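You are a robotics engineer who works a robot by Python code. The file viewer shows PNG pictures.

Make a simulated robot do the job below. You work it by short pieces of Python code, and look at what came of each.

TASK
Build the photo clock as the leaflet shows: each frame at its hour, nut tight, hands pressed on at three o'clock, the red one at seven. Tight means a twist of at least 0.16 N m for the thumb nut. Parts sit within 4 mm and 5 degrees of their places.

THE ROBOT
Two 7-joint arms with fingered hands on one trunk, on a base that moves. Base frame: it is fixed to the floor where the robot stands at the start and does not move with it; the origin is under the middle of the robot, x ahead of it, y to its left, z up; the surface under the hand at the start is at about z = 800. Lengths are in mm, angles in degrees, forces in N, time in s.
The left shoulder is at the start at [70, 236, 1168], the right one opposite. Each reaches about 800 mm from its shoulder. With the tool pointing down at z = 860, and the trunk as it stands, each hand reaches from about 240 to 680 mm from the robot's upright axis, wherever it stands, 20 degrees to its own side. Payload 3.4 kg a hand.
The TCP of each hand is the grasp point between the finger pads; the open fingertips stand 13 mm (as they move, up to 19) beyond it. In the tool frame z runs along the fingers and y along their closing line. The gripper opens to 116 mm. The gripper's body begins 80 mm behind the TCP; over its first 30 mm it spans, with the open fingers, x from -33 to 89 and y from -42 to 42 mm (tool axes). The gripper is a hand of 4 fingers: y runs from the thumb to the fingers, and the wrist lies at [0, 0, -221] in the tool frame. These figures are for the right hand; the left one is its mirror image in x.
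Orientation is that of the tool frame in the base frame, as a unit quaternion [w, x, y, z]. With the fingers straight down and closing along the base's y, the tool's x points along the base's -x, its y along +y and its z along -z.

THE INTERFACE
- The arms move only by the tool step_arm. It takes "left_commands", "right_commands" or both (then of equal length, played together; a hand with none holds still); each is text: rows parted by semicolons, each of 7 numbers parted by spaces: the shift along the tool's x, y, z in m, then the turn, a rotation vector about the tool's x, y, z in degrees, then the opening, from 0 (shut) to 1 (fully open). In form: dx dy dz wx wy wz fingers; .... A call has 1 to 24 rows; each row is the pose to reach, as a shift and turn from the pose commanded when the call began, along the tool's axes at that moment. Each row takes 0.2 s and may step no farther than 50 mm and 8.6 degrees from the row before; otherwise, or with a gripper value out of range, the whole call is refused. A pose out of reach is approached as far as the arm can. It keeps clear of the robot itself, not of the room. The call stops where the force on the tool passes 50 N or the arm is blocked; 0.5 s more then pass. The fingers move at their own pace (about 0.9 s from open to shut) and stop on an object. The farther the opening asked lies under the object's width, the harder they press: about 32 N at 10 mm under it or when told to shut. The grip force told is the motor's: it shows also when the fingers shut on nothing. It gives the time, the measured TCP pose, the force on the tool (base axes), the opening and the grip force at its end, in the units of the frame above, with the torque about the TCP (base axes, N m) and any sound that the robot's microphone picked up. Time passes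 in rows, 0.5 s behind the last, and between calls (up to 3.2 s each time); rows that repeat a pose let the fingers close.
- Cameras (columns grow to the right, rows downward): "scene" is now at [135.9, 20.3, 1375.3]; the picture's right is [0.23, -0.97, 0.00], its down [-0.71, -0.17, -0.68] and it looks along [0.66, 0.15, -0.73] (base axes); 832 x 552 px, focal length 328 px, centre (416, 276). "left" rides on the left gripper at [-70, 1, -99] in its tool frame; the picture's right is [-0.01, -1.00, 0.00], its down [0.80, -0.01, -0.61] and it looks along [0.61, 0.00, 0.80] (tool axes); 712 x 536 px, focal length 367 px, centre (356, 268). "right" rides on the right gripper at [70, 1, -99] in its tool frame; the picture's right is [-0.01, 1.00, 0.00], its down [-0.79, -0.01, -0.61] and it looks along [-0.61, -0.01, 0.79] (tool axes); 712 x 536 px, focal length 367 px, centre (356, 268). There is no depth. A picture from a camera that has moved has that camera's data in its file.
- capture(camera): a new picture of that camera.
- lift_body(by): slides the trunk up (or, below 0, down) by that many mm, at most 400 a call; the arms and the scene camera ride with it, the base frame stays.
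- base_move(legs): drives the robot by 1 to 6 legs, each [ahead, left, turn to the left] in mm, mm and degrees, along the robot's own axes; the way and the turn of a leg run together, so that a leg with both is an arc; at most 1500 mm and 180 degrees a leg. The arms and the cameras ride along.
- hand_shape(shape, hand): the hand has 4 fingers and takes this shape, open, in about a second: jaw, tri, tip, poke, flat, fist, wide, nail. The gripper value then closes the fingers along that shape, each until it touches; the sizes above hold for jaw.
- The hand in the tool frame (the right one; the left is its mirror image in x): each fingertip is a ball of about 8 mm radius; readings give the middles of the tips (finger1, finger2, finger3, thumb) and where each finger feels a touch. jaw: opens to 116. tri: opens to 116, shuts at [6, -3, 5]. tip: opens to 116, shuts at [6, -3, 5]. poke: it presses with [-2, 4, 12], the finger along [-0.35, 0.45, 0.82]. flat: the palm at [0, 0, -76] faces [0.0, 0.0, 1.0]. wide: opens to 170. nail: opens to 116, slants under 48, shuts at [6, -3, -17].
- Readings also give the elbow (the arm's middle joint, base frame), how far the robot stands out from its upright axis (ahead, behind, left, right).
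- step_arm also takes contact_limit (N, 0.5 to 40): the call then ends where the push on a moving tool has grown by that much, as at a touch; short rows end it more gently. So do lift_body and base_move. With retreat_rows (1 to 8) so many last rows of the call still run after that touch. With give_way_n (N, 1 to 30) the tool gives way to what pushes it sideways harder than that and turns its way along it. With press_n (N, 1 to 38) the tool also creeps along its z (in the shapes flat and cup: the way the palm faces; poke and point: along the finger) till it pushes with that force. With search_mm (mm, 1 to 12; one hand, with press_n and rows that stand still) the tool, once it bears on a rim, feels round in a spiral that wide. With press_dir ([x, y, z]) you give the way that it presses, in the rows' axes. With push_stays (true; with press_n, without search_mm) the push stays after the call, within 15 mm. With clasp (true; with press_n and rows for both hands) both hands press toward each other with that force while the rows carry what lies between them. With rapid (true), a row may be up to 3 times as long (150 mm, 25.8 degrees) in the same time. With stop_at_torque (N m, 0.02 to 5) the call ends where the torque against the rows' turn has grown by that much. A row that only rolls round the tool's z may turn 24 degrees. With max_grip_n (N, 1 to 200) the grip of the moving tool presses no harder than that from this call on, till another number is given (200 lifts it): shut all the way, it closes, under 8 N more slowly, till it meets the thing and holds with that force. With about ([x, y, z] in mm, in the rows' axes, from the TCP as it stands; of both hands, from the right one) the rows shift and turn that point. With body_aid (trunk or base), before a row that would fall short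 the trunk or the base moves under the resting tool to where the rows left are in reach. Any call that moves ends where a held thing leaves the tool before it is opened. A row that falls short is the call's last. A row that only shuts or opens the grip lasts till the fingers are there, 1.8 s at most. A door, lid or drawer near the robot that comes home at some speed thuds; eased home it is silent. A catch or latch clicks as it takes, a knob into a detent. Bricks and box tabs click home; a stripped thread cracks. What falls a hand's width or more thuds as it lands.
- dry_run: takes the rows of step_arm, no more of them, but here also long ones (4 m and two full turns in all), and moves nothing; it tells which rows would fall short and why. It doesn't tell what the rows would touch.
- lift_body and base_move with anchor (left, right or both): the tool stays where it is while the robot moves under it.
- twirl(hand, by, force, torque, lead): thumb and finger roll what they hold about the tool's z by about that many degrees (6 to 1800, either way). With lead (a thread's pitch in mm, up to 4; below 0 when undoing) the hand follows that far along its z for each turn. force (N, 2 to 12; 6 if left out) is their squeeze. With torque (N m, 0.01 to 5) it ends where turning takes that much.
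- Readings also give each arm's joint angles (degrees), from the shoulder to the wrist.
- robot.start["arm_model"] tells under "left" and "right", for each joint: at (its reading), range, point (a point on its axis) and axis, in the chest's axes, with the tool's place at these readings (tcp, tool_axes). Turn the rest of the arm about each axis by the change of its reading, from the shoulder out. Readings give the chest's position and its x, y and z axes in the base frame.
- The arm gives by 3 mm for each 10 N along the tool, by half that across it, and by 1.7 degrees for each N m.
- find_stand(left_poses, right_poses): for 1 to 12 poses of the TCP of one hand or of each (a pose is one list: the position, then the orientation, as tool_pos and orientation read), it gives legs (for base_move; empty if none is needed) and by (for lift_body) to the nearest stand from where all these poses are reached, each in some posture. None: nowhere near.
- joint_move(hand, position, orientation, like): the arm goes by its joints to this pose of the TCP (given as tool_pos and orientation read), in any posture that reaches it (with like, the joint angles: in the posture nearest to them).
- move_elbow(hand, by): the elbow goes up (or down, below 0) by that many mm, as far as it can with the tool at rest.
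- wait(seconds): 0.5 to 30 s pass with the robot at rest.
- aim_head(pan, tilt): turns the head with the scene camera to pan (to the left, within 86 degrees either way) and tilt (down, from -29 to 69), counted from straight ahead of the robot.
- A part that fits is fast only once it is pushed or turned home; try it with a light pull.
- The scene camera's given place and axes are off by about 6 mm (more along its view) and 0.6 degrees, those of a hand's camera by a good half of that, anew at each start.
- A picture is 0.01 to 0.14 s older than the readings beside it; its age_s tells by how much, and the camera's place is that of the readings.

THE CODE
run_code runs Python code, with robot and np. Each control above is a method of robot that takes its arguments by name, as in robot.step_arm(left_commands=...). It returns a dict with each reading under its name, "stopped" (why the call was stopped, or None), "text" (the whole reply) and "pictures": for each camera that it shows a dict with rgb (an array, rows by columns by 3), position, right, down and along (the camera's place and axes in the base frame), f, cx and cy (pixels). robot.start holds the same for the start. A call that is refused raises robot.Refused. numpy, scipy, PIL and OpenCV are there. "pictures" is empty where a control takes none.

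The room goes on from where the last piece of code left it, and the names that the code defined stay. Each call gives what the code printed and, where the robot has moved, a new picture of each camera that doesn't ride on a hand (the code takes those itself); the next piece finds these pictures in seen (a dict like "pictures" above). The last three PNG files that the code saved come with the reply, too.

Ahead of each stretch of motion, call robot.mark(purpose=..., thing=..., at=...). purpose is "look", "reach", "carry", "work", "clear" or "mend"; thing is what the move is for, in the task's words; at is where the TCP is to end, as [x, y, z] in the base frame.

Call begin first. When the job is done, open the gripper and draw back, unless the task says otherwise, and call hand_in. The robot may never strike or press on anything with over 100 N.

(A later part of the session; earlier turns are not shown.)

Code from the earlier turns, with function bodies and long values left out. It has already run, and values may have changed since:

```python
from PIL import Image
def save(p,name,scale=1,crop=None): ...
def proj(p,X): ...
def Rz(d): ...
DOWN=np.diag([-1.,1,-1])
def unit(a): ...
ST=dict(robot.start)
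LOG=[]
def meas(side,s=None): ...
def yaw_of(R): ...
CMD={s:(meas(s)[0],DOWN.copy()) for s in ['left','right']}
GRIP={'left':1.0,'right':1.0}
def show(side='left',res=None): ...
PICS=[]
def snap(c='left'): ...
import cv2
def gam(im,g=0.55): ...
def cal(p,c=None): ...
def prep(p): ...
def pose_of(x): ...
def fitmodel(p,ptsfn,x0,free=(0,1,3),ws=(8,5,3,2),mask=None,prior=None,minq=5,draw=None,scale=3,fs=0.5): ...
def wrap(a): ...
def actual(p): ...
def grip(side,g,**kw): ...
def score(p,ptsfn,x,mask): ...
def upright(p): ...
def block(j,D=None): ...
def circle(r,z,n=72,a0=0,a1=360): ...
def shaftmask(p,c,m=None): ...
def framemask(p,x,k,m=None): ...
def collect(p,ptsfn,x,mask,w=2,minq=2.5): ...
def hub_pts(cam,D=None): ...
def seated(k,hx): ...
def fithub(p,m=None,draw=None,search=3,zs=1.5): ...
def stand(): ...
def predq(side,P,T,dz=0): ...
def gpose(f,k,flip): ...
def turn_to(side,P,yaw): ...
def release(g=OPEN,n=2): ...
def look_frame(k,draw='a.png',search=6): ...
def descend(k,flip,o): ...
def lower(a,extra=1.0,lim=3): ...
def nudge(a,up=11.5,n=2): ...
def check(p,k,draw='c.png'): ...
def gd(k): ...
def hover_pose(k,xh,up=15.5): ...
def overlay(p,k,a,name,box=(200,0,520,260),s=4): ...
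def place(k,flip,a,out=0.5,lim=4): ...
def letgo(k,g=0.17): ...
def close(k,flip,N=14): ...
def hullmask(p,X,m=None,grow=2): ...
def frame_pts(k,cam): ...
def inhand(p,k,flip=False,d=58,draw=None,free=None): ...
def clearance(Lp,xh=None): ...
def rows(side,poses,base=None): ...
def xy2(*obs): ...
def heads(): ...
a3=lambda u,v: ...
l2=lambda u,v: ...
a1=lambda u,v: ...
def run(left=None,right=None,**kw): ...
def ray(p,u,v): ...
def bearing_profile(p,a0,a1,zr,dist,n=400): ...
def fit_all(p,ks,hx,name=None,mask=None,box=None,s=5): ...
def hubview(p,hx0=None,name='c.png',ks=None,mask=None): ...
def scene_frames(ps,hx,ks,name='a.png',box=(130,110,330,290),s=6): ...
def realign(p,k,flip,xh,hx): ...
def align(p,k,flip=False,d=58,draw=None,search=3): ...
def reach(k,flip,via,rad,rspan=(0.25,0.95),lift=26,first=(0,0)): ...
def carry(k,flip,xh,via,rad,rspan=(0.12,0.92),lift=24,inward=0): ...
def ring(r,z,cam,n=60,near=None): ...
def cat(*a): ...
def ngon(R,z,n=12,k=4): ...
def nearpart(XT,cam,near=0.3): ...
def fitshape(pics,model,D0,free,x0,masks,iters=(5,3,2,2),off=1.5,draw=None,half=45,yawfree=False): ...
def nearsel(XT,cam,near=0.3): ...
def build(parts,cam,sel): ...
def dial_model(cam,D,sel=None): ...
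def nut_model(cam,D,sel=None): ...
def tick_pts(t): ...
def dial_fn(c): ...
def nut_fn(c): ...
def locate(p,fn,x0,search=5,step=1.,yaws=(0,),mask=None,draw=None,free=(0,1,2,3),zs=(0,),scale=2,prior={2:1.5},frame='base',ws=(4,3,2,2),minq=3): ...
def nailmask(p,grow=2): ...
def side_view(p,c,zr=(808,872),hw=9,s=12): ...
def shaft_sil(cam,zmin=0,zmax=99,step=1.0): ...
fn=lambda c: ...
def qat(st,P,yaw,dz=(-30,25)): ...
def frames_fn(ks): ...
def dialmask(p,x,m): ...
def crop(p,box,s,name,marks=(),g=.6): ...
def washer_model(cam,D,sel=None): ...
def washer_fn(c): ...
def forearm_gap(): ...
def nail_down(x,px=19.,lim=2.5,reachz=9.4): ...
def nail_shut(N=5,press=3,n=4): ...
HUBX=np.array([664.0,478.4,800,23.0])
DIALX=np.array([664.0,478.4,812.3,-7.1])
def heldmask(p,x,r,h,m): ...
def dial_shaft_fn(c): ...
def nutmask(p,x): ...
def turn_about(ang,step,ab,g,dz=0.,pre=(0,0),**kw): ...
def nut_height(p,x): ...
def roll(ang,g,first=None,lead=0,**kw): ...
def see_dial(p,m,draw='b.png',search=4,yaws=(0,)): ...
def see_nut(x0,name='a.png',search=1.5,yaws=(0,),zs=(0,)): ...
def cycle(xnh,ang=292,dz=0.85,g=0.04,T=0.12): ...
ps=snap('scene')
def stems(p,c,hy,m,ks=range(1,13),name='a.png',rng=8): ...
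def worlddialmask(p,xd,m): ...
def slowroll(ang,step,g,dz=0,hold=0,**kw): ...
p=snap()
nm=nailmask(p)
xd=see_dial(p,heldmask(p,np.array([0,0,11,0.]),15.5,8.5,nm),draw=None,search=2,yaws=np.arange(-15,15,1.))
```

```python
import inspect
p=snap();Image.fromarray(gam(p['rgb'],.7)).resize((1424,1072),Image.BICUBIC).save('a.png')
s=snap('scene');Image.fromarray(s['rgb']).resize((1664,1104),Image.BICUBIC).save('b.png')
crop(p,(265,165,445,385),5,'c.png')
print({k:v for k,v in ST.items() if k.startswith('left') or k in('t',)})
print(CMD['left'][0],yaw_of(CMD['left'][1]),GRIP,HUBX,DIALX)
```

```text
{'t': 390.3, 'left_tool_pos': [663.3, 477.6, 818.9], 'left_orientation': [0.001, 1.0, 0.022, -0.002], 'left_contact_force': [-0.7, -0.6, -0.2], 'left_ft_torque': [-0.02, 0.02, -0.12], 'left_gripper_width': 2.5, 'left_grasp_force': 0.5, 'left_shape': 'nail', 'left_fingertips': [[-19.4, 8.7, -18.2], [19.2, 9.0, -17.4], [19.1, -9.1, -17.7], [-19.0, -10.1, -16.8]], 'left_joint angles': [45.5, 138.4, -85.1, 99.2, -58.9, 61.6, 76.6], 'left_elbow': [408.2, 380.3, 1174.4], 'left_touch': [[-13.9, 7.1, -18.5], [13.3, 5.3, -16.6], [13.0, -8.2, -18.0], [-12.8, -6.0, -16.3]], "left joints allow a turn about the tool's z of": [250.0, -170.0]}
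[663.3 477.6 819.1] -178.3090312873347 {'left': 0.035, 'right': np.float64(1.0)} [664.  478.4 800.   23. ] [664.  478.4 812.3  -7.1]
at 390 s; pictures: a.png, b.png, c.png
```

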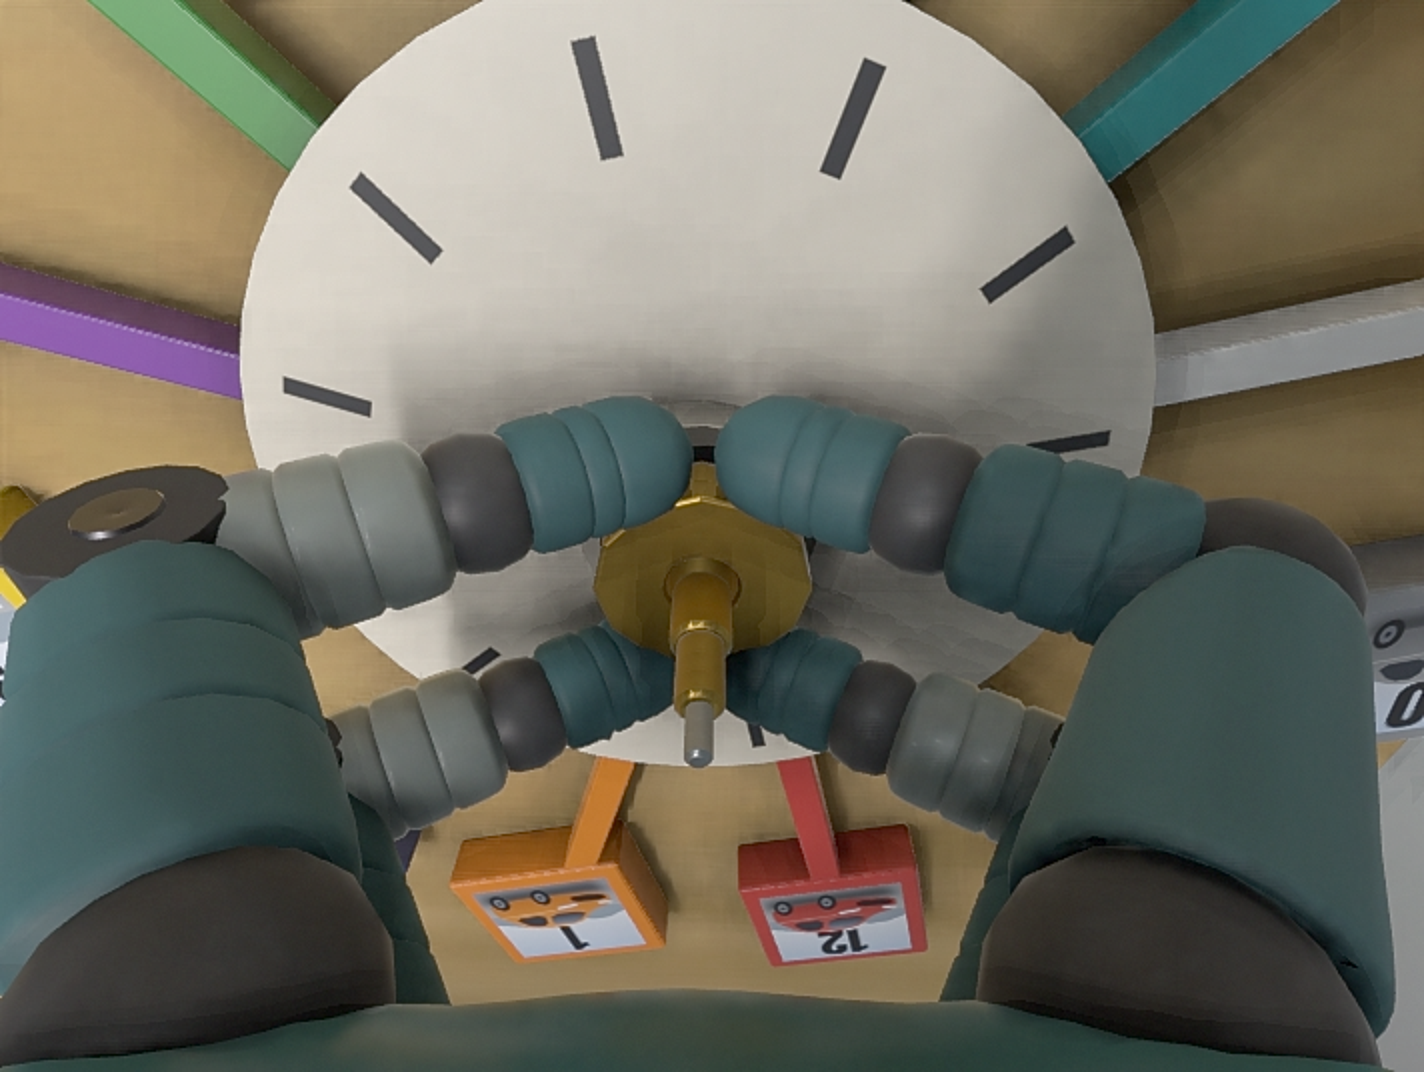

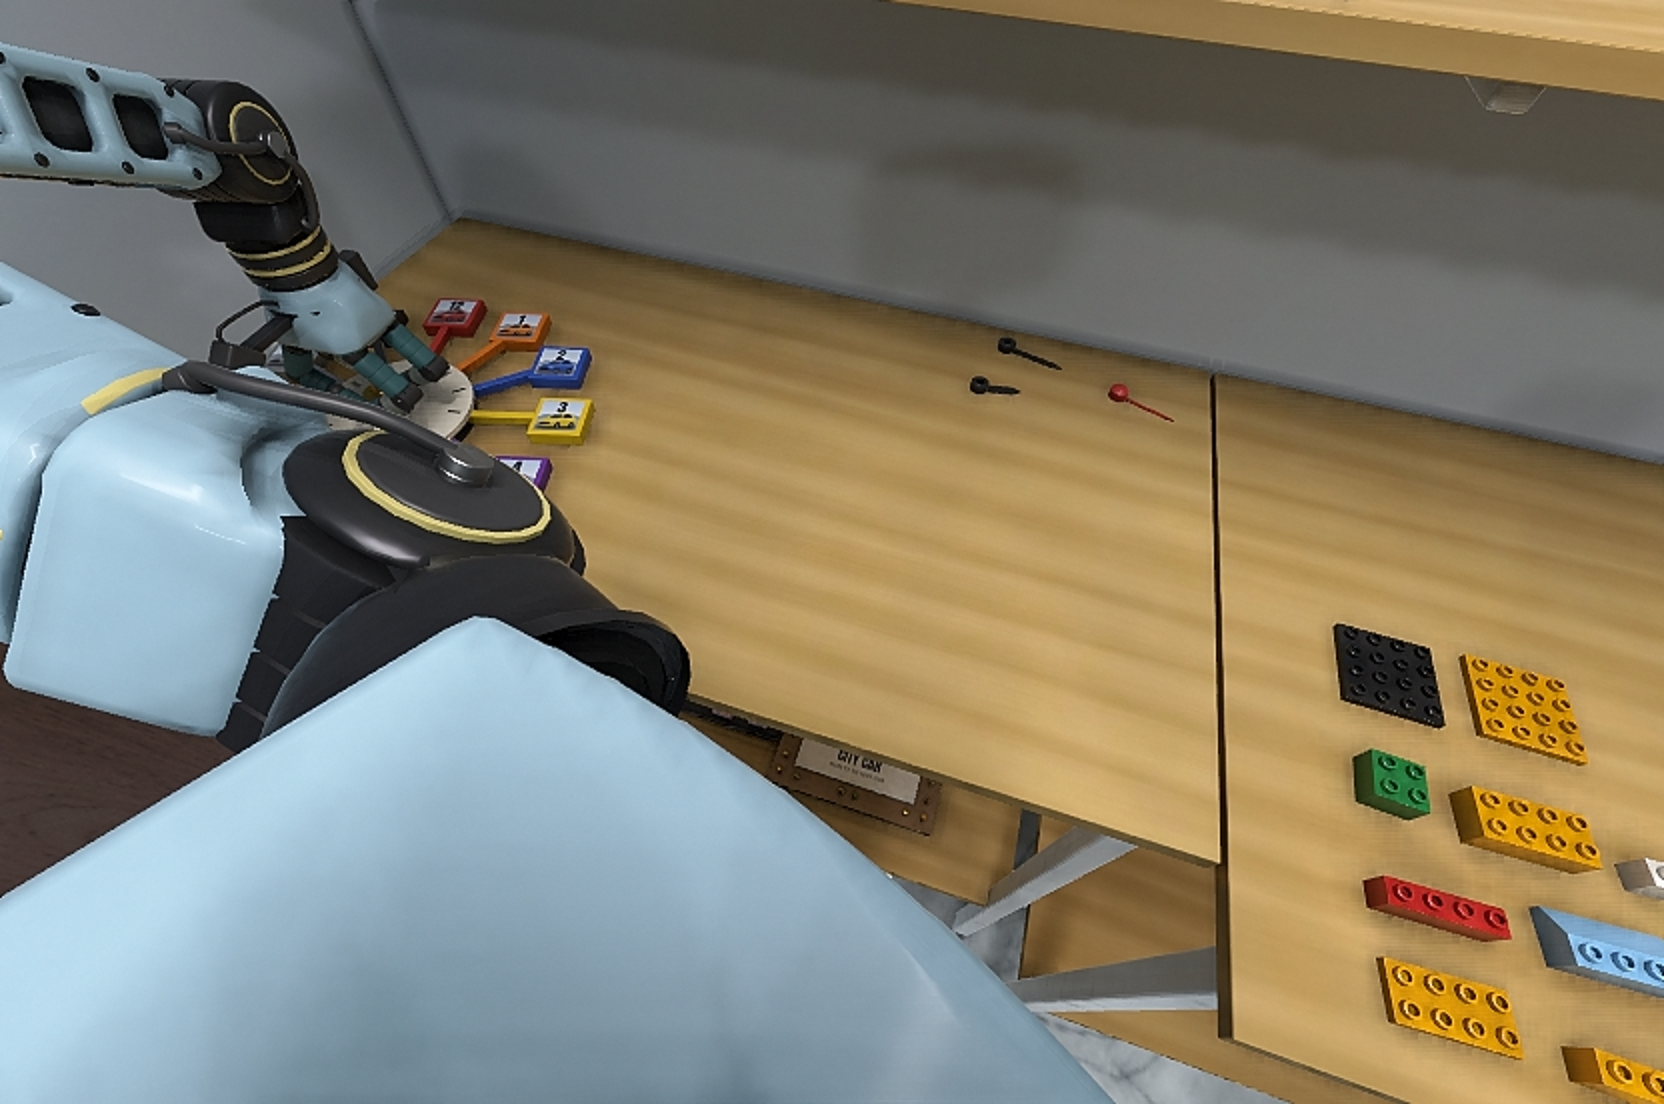

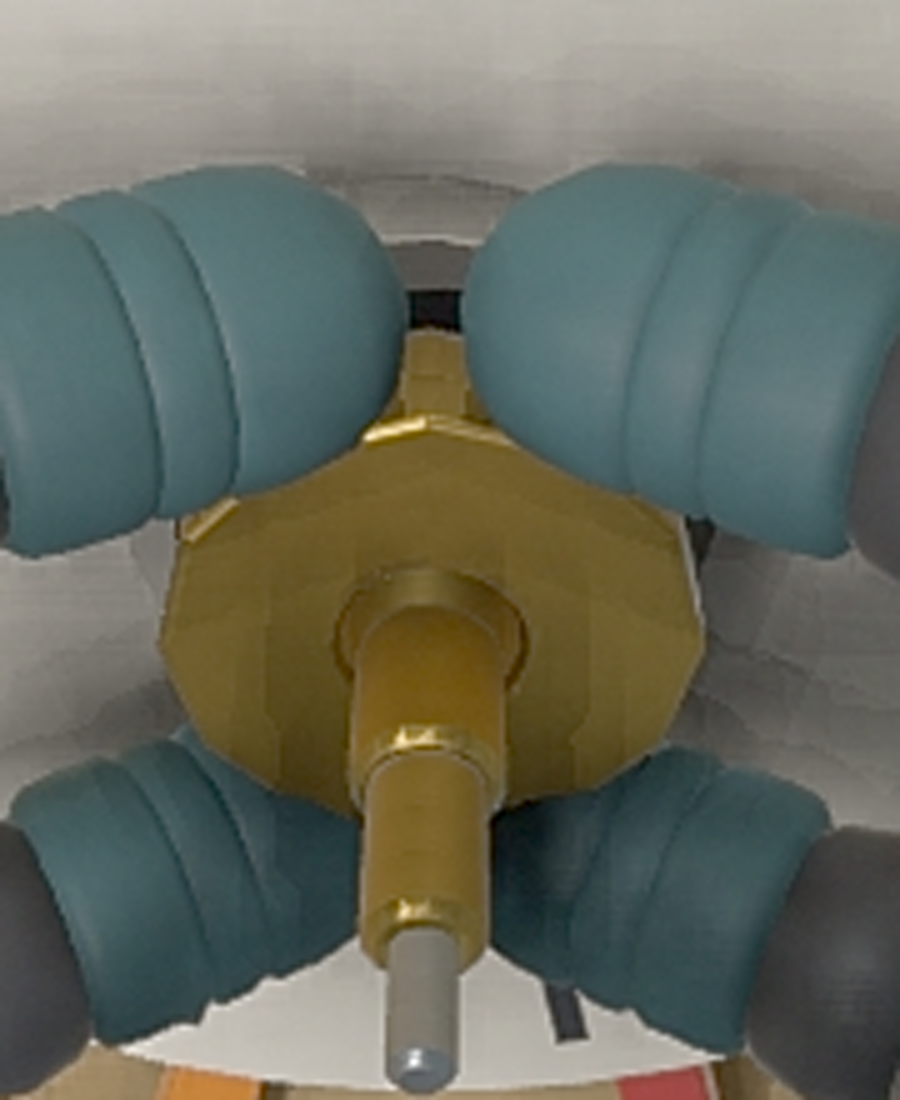

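View /tmp

```text
4.0K	/tmp
```

```python
robot.mark(purpose='mend',thing='thumb nut (ease it to set the dial on the hours)',at=[663.3,477.6,819])
HUBX=np.array([662.3,478.2,800,19.8]);DIALX=np.array([662.3,478.2,812.3,-15.8])
res=slowroll(-20,3.4,0.035,stop_at_torque=0.5)
p=snap();nm=nailmask(p)
crop(p,(265,165,445,385),5,'c.png')
m=heldmask(p,np.array([0,0,9.4,0,0,0.]),15.5,8.5,nm)
xd=see_dial(p,m,draw='b.png',search=2,yaws=np.arange(-15,15,1.))
o=stems(p,np.r_[xd[:2],800],19.8,m)
```

```text
t 392.2 yaw -157.2 T [-0.02, 0.02, -0.03] F [1.9, 1.2, -0.8] g 0.6 [[-19.6, 8.9, -16.7], [18.2, 10.2, -16.2], [19.0, -9.8, -16.9], [-19.3, -9.3, -17.3]] {}
dial [662.   478.17 813.78 -15.79] (123, 0.42)
1 slot 27.6 head 29.8 own 31.1 n 27
3 slot 19.4 head 17.7 own 16.8 n 56
4 slot 18.9 head 17.1 own 16.0 n 45
8 slot 16.8 head 16.4 own 16.2 n 50
9 slot 21.4 head 18.8 own 17.2 n 32
11 slot 13.5 head 11.3 own 10.1 n 69
12 slot 19.7 head 17.3 own 15.9 n 140
at 392 s; pictures: scene, c.png, b.png, a.png
```

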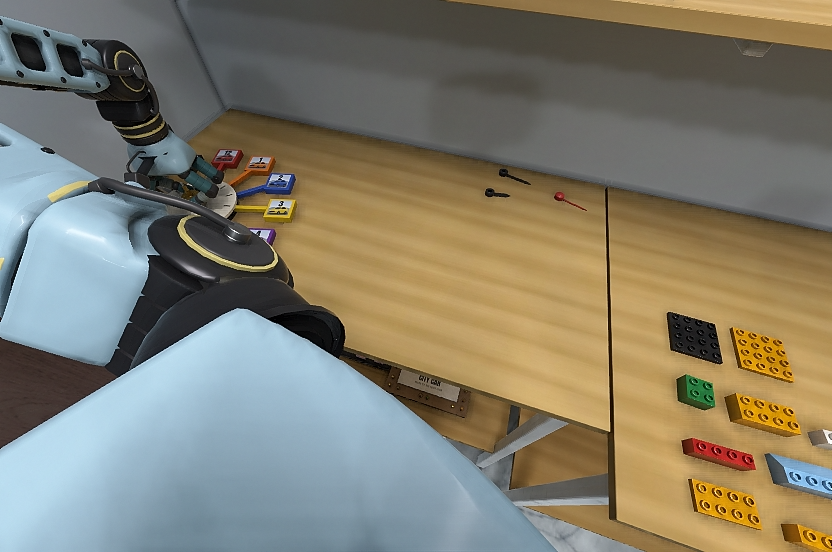

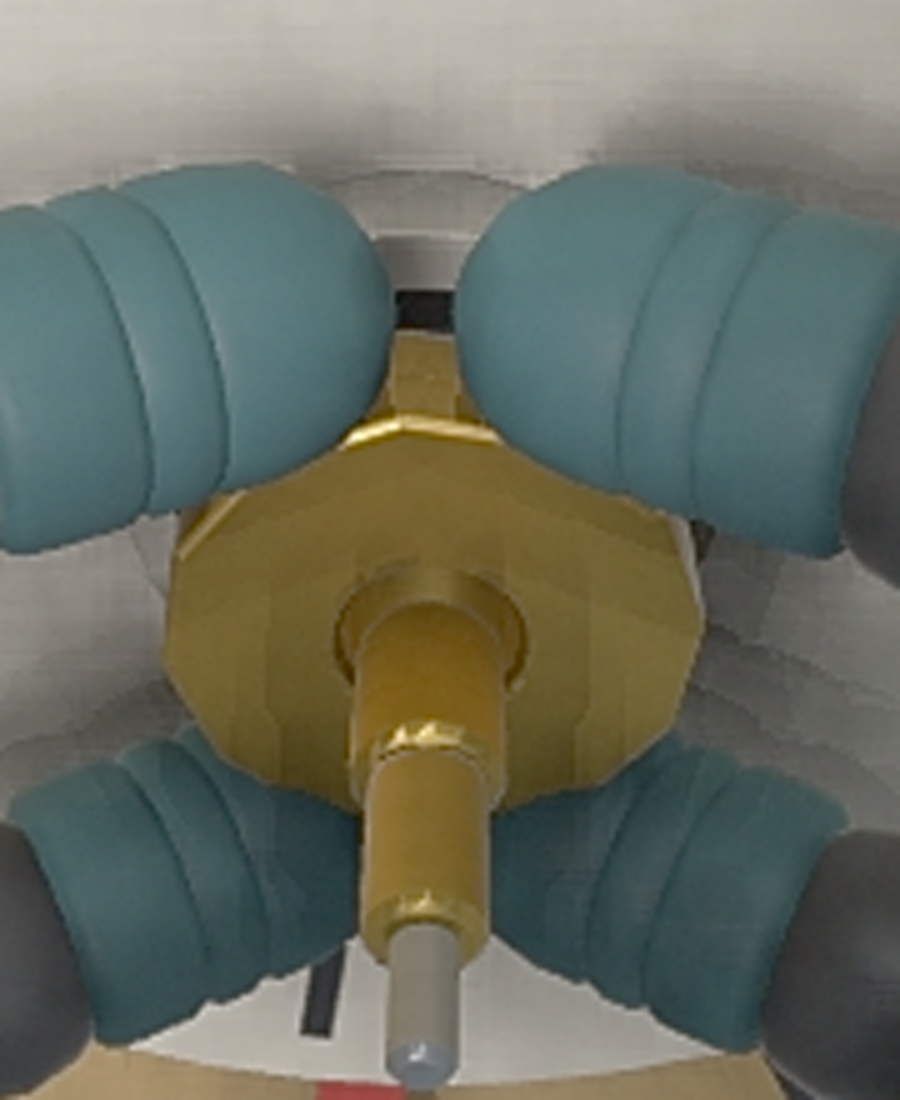

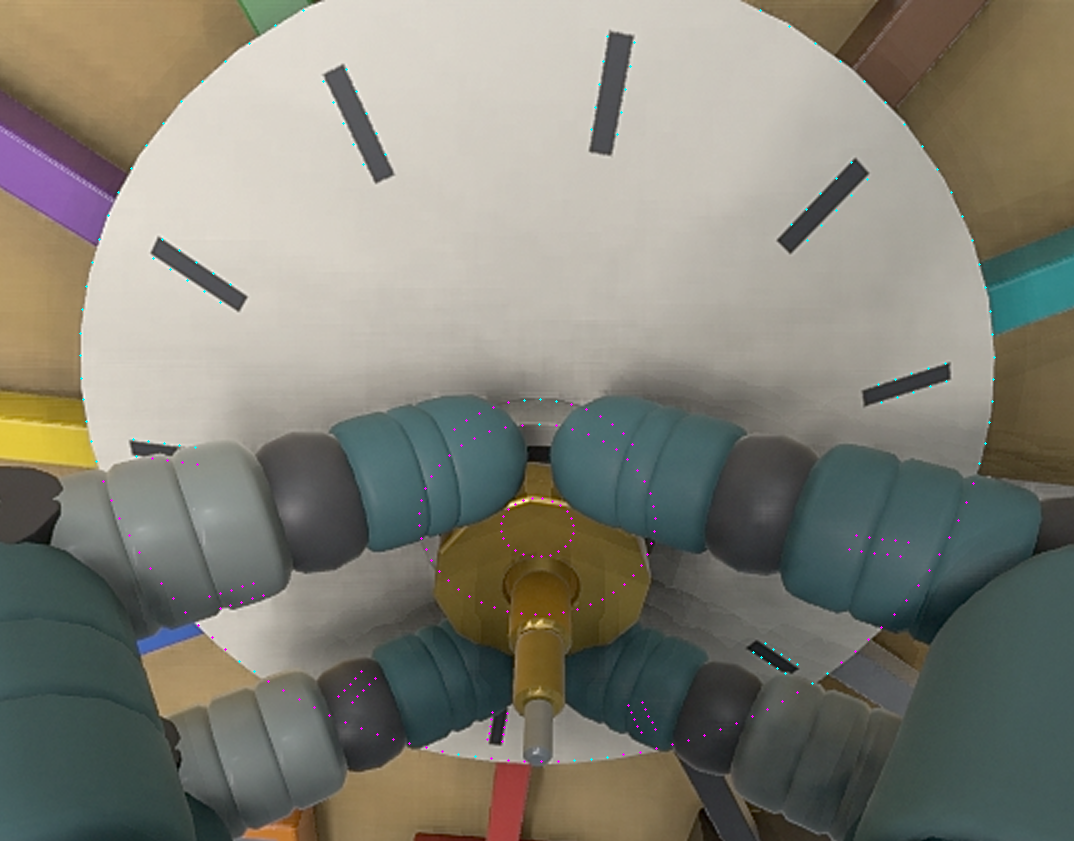

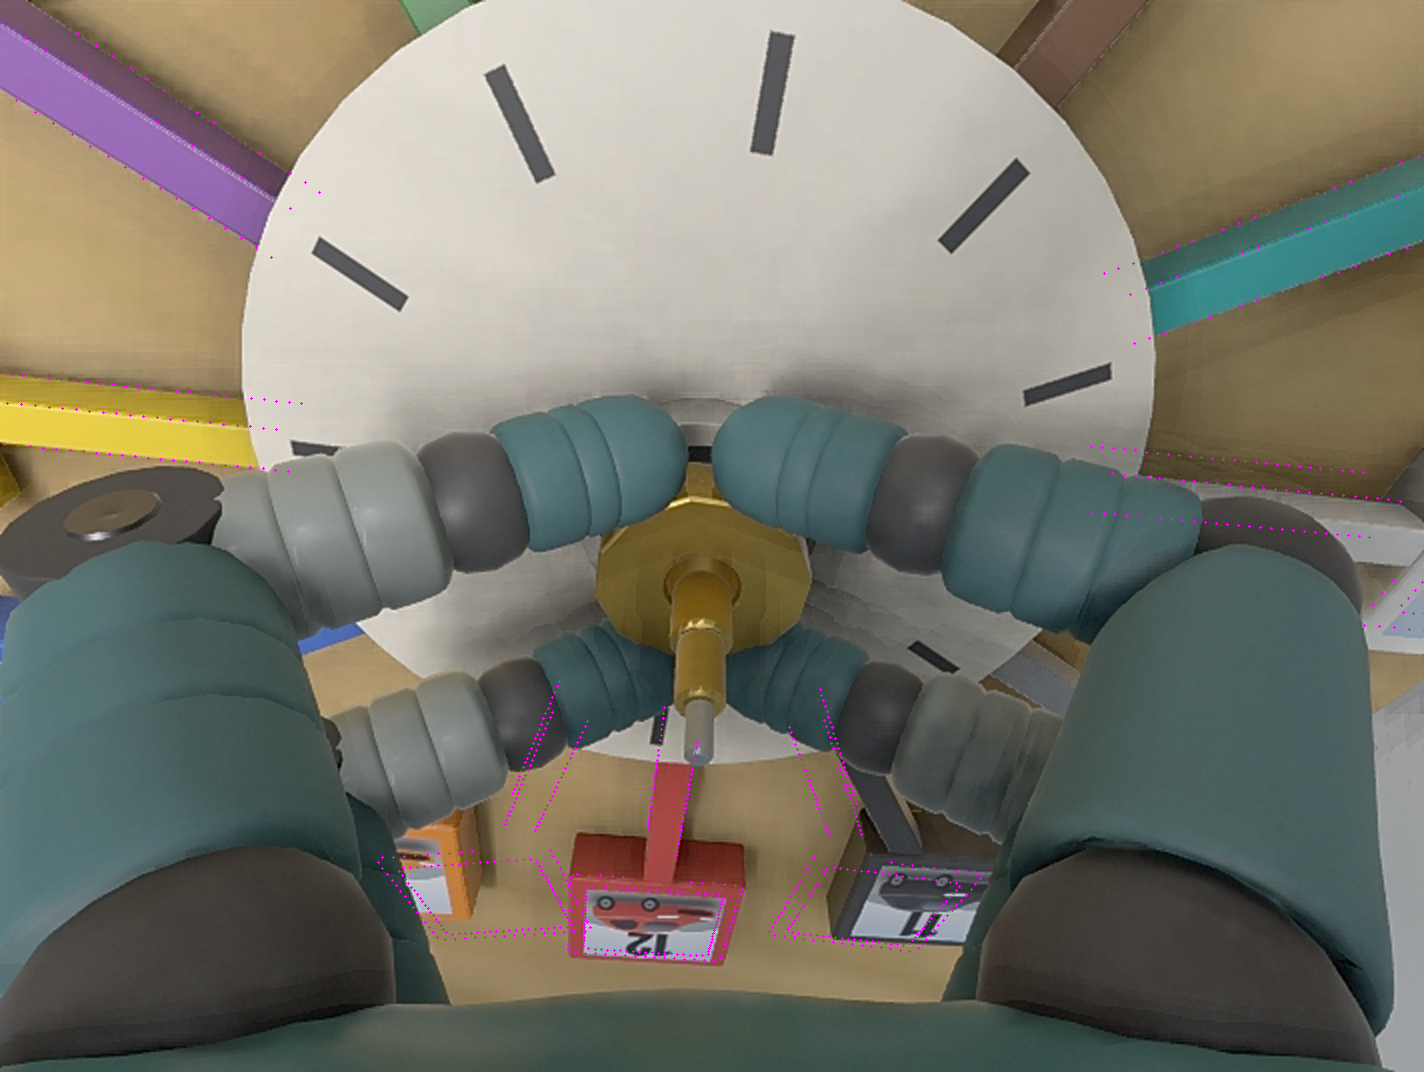

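```python
P0,R0=CMD['left'];print(P0,meas('left')[0],actual(p)[0])
Pa,Ra=actual(p);d=np.r_[xd[:2]-Pa[:2],0];print(d)
robot.mark(purpose='mend',thing='dial (take it by its boss to set it on the hours)',at=[float(P0[0]),float(P0[1]),811.3])
d=np.clip(d,-.6,.6)
seq=[(P0,R0,0.24),(P0+d-[0,0,2.5],R0,0.24),(P0+d-[0,0,6],R0,0.24),(P0+d-[0,0,7.8],R0,0.24)]
res=run(seq,contact_limit=3,max_grip_n=5);show(res)
if not res['stopped']:
    res=grip('left',0.0,max_grip_n=5);show(res)
print(ST['left_touch'],ST['left_fingertips'],ST['left_gripper_width'],ST['left_grasp_force'])
p=snap();crop(p,(265,165,445,385),5,'c.png')
m=heldmask(p,np.array([0,0,17,0,0,0.]),15.5,8.5,nailmask(p));xd=see_dial(p,m,draw='b.png',search=2,yaws=np.arange(-6,6,1.))
```

```text
[663.3 477.6 819.1] [663.3 477.5 819.4] [662.22 478.75 819.17]
[-0.22 -0.59  0.  ]
Traceback (most recent call last):
  File "code193", line 6, in <module>
    res=run(seq,contact_limit=3,max_grip_n=5);show(res)
                                              ~~~~^^^^^
  File "code12", line 16, in show
    s=res or ST;P,R=meas(side,s)
                    ~~~~^^^^^^^^
  File "code12", line 7, in meas
    s=s or ST; return np.array(s[side+'_tool_pos'],float),q2R(s[side+'_orientation'])
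                                 ~~~~^~~~~~~~~~~~
TypeError: unsupported operand type(s) for +: 'dict' and 'str'
at 394 s; pictures: scene
```

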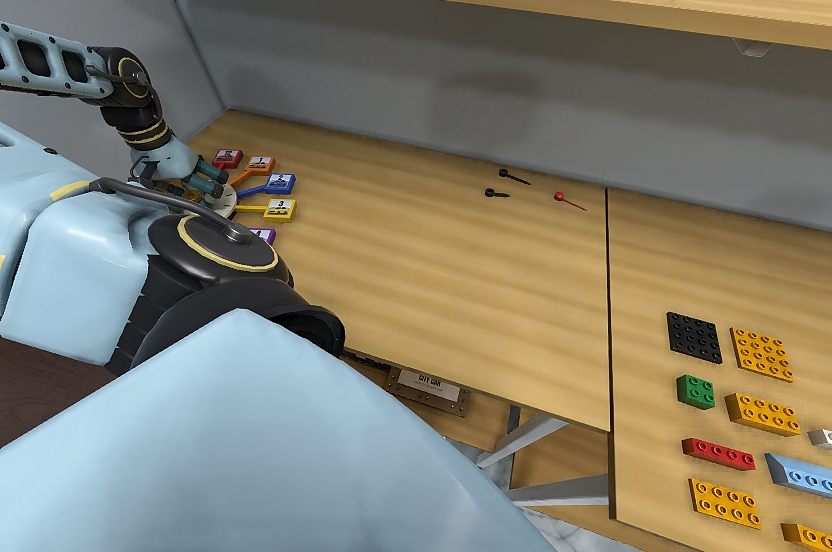

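```python
print(res['stopped']);show('left');print(ST['left_touch'],ST['left_fingertips'],ST['left_gripper_width'],ST['left_grasp_force'])
if not res['stopped']:
    res=grip('left',0.0,max_grip_n=5);show('left')
print(ST['left_touch'],ST['left_fingertips'],ST['left_gripper_width'],ST['left_grasp_force'])
p=snap();crop(p,(265,165,445,385),5,'c.png')
m=heldmask(p,np.array([0,0,17,0,0,0.]),15.5,8.5,nailmask(p));xd=see_dial(p,m,draw='b.png',search=2,yaws=np.arange(-6,6,1.))
```

```text
None
t 394.2 stopped: None | pos [661.8 477.5 811.5] yaw -157.04 tilt 0.23 F [-0.7, -0.3, 1.1] T [-0.03, 0.0, -0.01] w 27.9 g 0.0
   q [42.2, 138.3, -85.7, 99.6, -56.2, 58.5, 95.7] elbow [412.1, 375.3, 1182.6] chest [242.2, -32.3, 1041.6] tips [[-18.8, 21.7, -17.2], [18.9, 21.8, -16.9], [18.9, -21.8, -16.8], [-18.0, -22.1, -16.5]]
    {"left joints allow a turn about the tool's z of": [270.0, -150.0]}
Traceback (most recent call last):
  File "code194", line 1, in <module>
    print(res['stopped']);show('left');print(ST['left_touch'],ST['left_fingertips'],ST['left_gripper_width'],ST['left_grasp_force'])
                                             ~~^^^^^^^^^^^^^^
KeyError: 'left_touch'
at 394 s; pictures: none, as the robot has not moved
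```

```python
def hs(): print('t',ST['t'],'touch',ST.get('left_touch'),'tips',ST['left_fingertips'],'w',ST['left_gripper_width'],'g',ST['left_grasp_force'],'F',ST['left_contact_force'],'T',ST['left_ft_torque'],'pos',ST['left_tool_pos'],'yaw %.2f'%yaw_of(meas('left')[1]))
res=grip('left',0.0,max_grip_n=5);hs()
p=snap();crop(p,(265,165,445,385),5,'c.png')
m=heldmask(p,np.array([0,0,17,0,0,0.]),15.5,8.5,nailmask(p));xd=see_dial(p,m,draw='b.png',search=2,yaws=np.arange(-6,6,1.))
```

```text
t 395.5 touch [[-14.0, 8.0, -11.0], None, [13.8, -9.7, -12.4], None] tips [[-18.8, 11.2, -15.3], [18.8, 17.8, -16.8], [19.3, -13.2, -14.9], [-18.6, -15.3, -16.5]] w 11.4 g 0.0 F [1.6, 1.0, 4.9] T [0.0, -0.01, 0.13] pos [661.9, 477.2, 813.8] yaw -156.93
dial [662.23 477.97 813.02 -15.67] (124, 0.43)
at 396 s; pictures: scene, c.png, b.png
```

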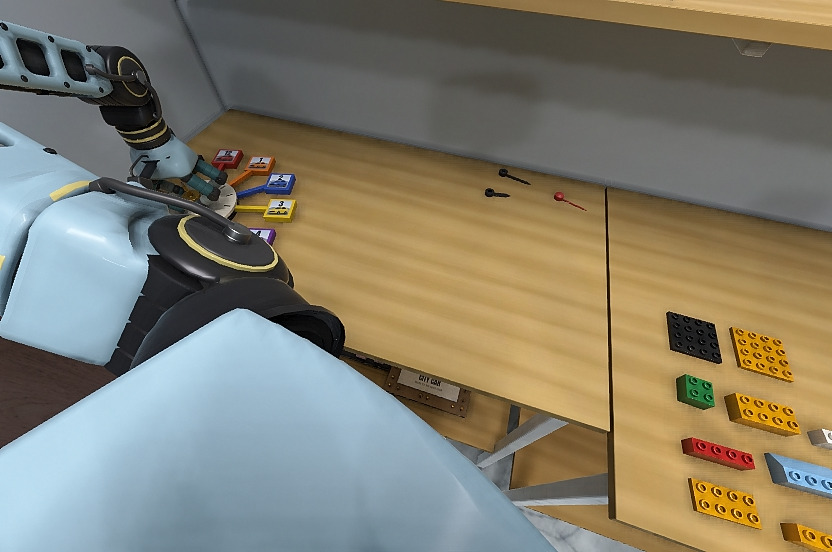

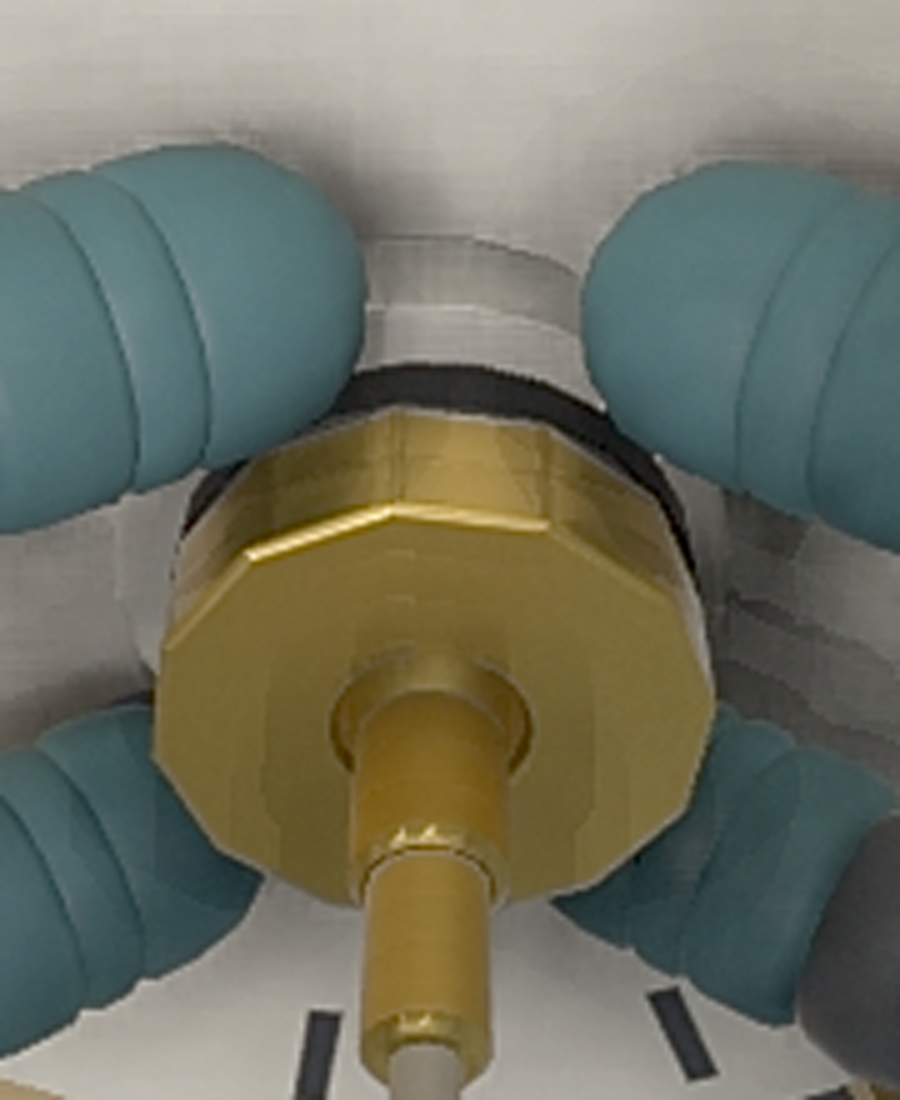

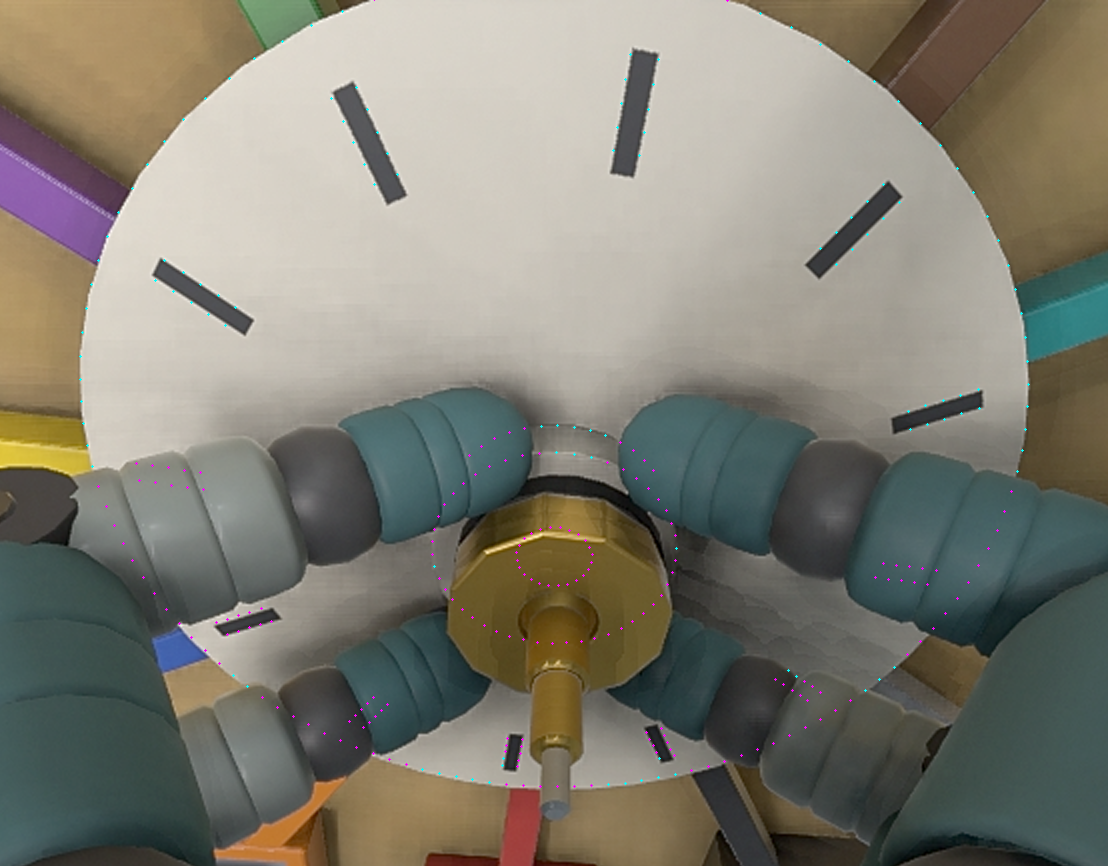

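```python
robot.mark(purpose='mend',thing='dial (turn its ticks onto the hours)',at=[662.,477.3,812.])
res=slowroll(-7,2.4,0.0,hold=1,max_grip_n=6);hs()
p=snap();crop(p,(265,165,445,385),5,'c.png')
m=heldmask(p,np.array([0,0,15,0,0,0.]),15.5,8.5,nailmask(p));xd=see_dial(p,m,draw='b.png',search=2,yaws=np.arange(-6,12,1.))
o=stems(p,np.r_[xd[:2],800],19.8,m,ks=(3,4,5,8,9,12))
```

```text
t 396.7 yaw -150.3 T [0.03, -0.01, -0.1] F [0.7, -0.3, 3.0] g 5.4 [[-19.5, 9.9, -16.1], [18.9, 15.2, -19.3], [19.3, -12.6, -15.5], [-19.5, -12.1, -19.3]] {}
t 396.7 touch [[-13.9, 7.5, -8.1], [13.8, 11.5, -11.1], [14.2, -10.4, -10.3], [-13.5, -9.6, -12.1]] tips [[-19.5, 9.9, -16.1], [18.9, 15.2, -19.3], [19.3, -12.6, -15.5], [-19.5, -12.1, -19.3]] w 10.3 g 5.4 F [0.7, -0.3, 3.0] T [0.03, -0.01, -0.1] pos [660.8, 477.1, 812.6] yaw -150.34
dial [661.33 478.38 813.32 -10.68] (118, 0.4)
3 slot 18.6 head 17.6 own 17.0 n 45
4 slot 18.9 head 16.5 own 15.1 n 35
8 slot 17.4 head 16.6 own 16.2 n 47
12 slot 18.6 head 17.5 own 16.9 n 151
at 397 s; pictures: scene, c.png, b.png, a.png
```

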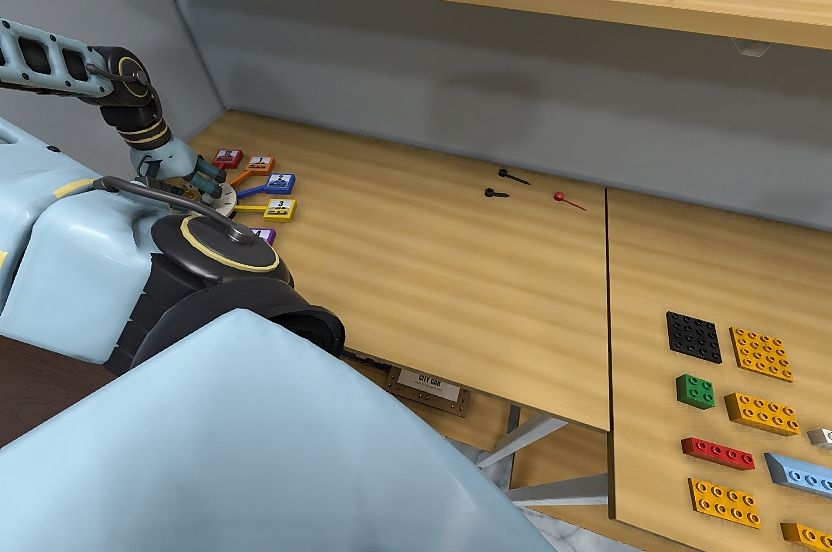

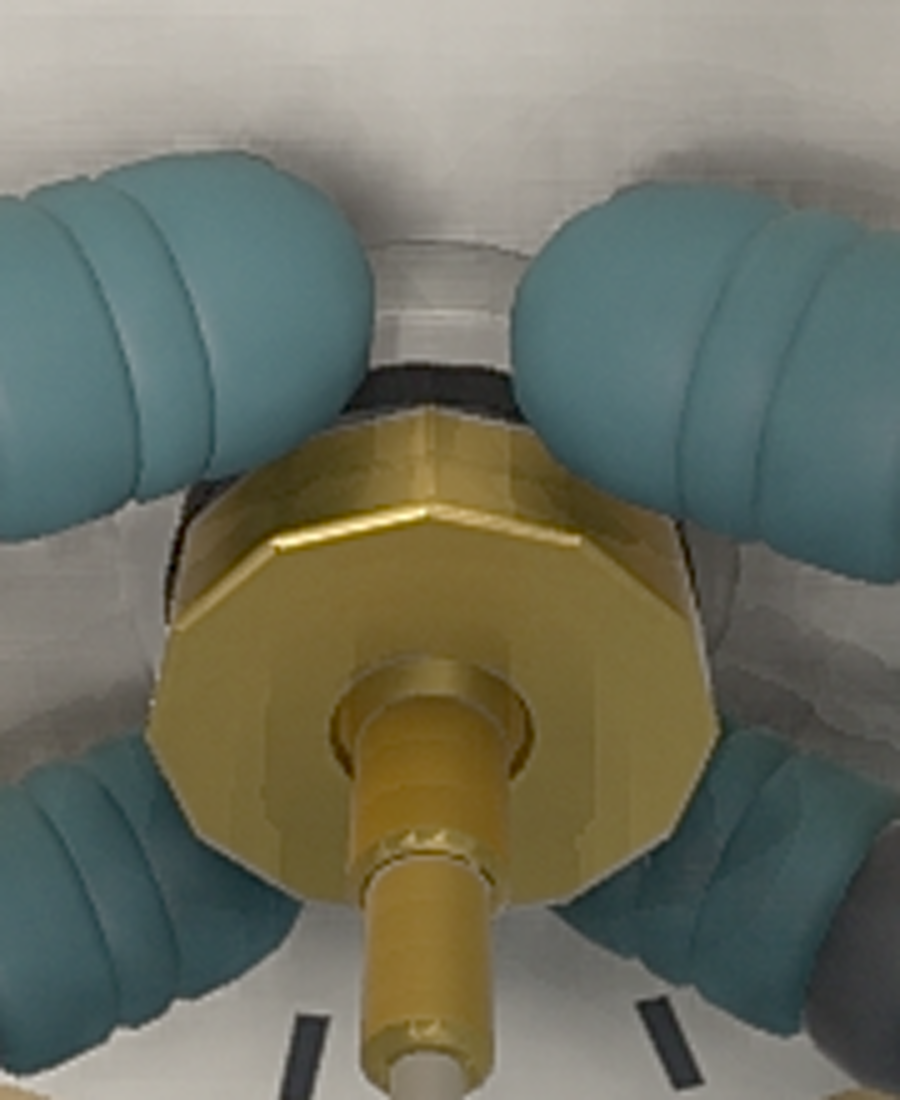

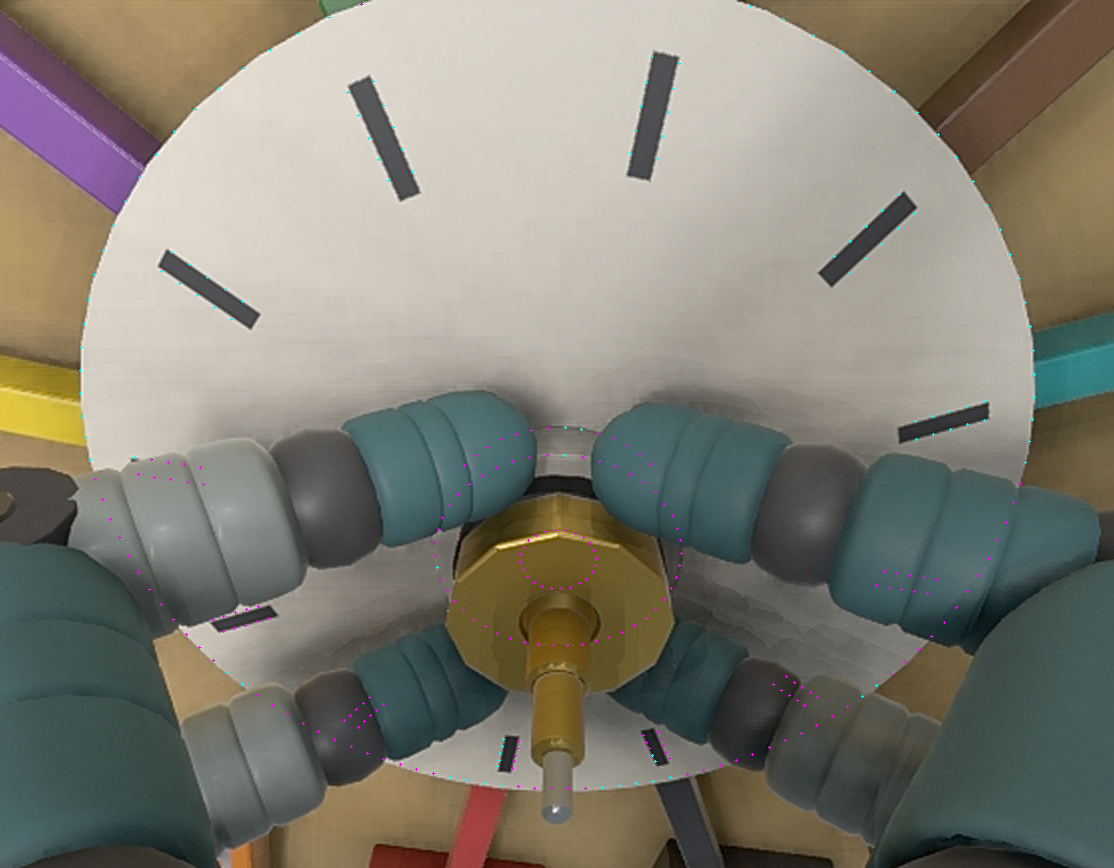

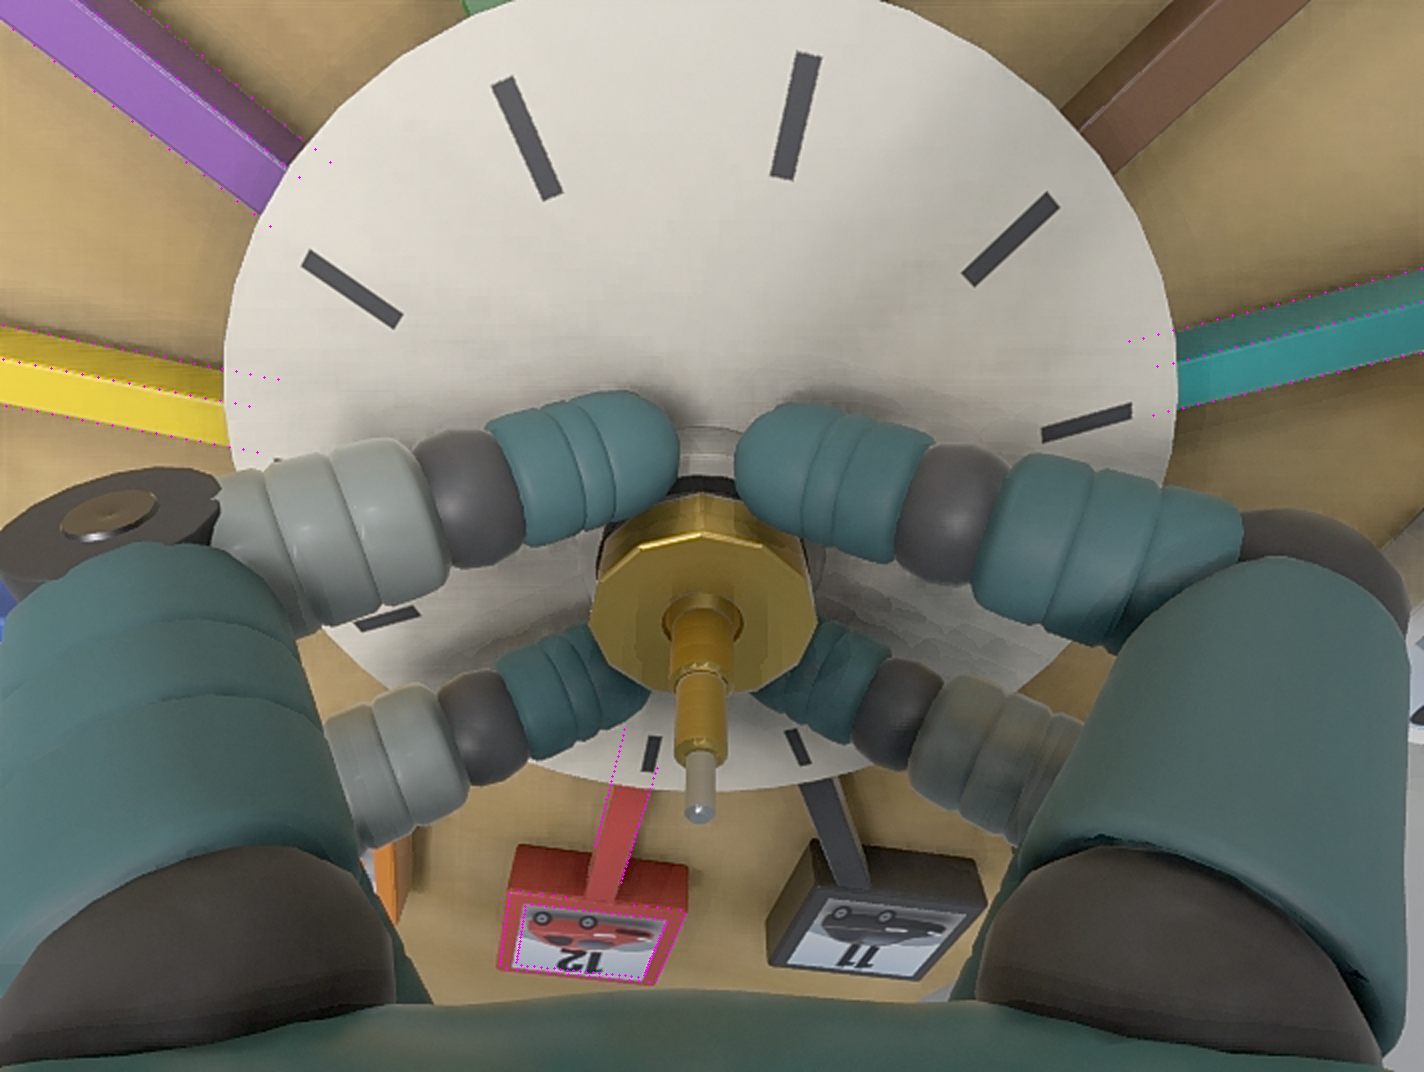

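```python
DIALX=np.r_[xd[:2],812.3,xd[3]]
P0,R0=CMD['left'];Pa,Ra=actual(p);print(P0,Pa,xd[:3])
N0=np.array([662.9,477.4,818.6])
robot.mark(purpose='reach',thing='thumb nut',at=[float(v) for v in N0])
seq=[(P0,R0,0.2),(P0+(N0-P0)*.5,R0,0.2),(N0,R0,0.16),(N0,R0,0.035),(N0,R0,0.035)]
res=run(seq,max_grip_n=14);hs()
p=snap();m=heldmask(p,np.array([0,0,10,0,0,0.]),15.5,8.5,nailmask(p));xd=see_dial(p,m,draw=None,search=2,yaws=np.arange(-6,6,1.));print(actual(p)[0])
crop(p,(265,165,445,385),5,'c.png')
```

```text
[663.08 477.01 811.3 ] [660.81 478.01 812.52] [661.33 478.38 813.32]
t 400.1 touch [[-11.5, 7.9, -17.5], [13.0, 4.9, -18.3], [13.2, -7.3, -18.1], [-12.8, -4.4, -18.2]] tips [[-18.6, 9.4, -17.7], [19.2, 9.4, -18.1], [19.1, -9.9, -18.1], [-18.7, -9.4, -18.1]] w 4.0 g 0.1 F [1.4, 0.2, 0.8] T [-0.01, 0.02, 0.01] pos [663.8, 477.7, 817.7] yaw -150.20
dial [661.89 478.77 812.38 -10.77] (126, 0.39)
[662.06 479.06 817.39]
at 400 s; pictures: scene, c.png
```

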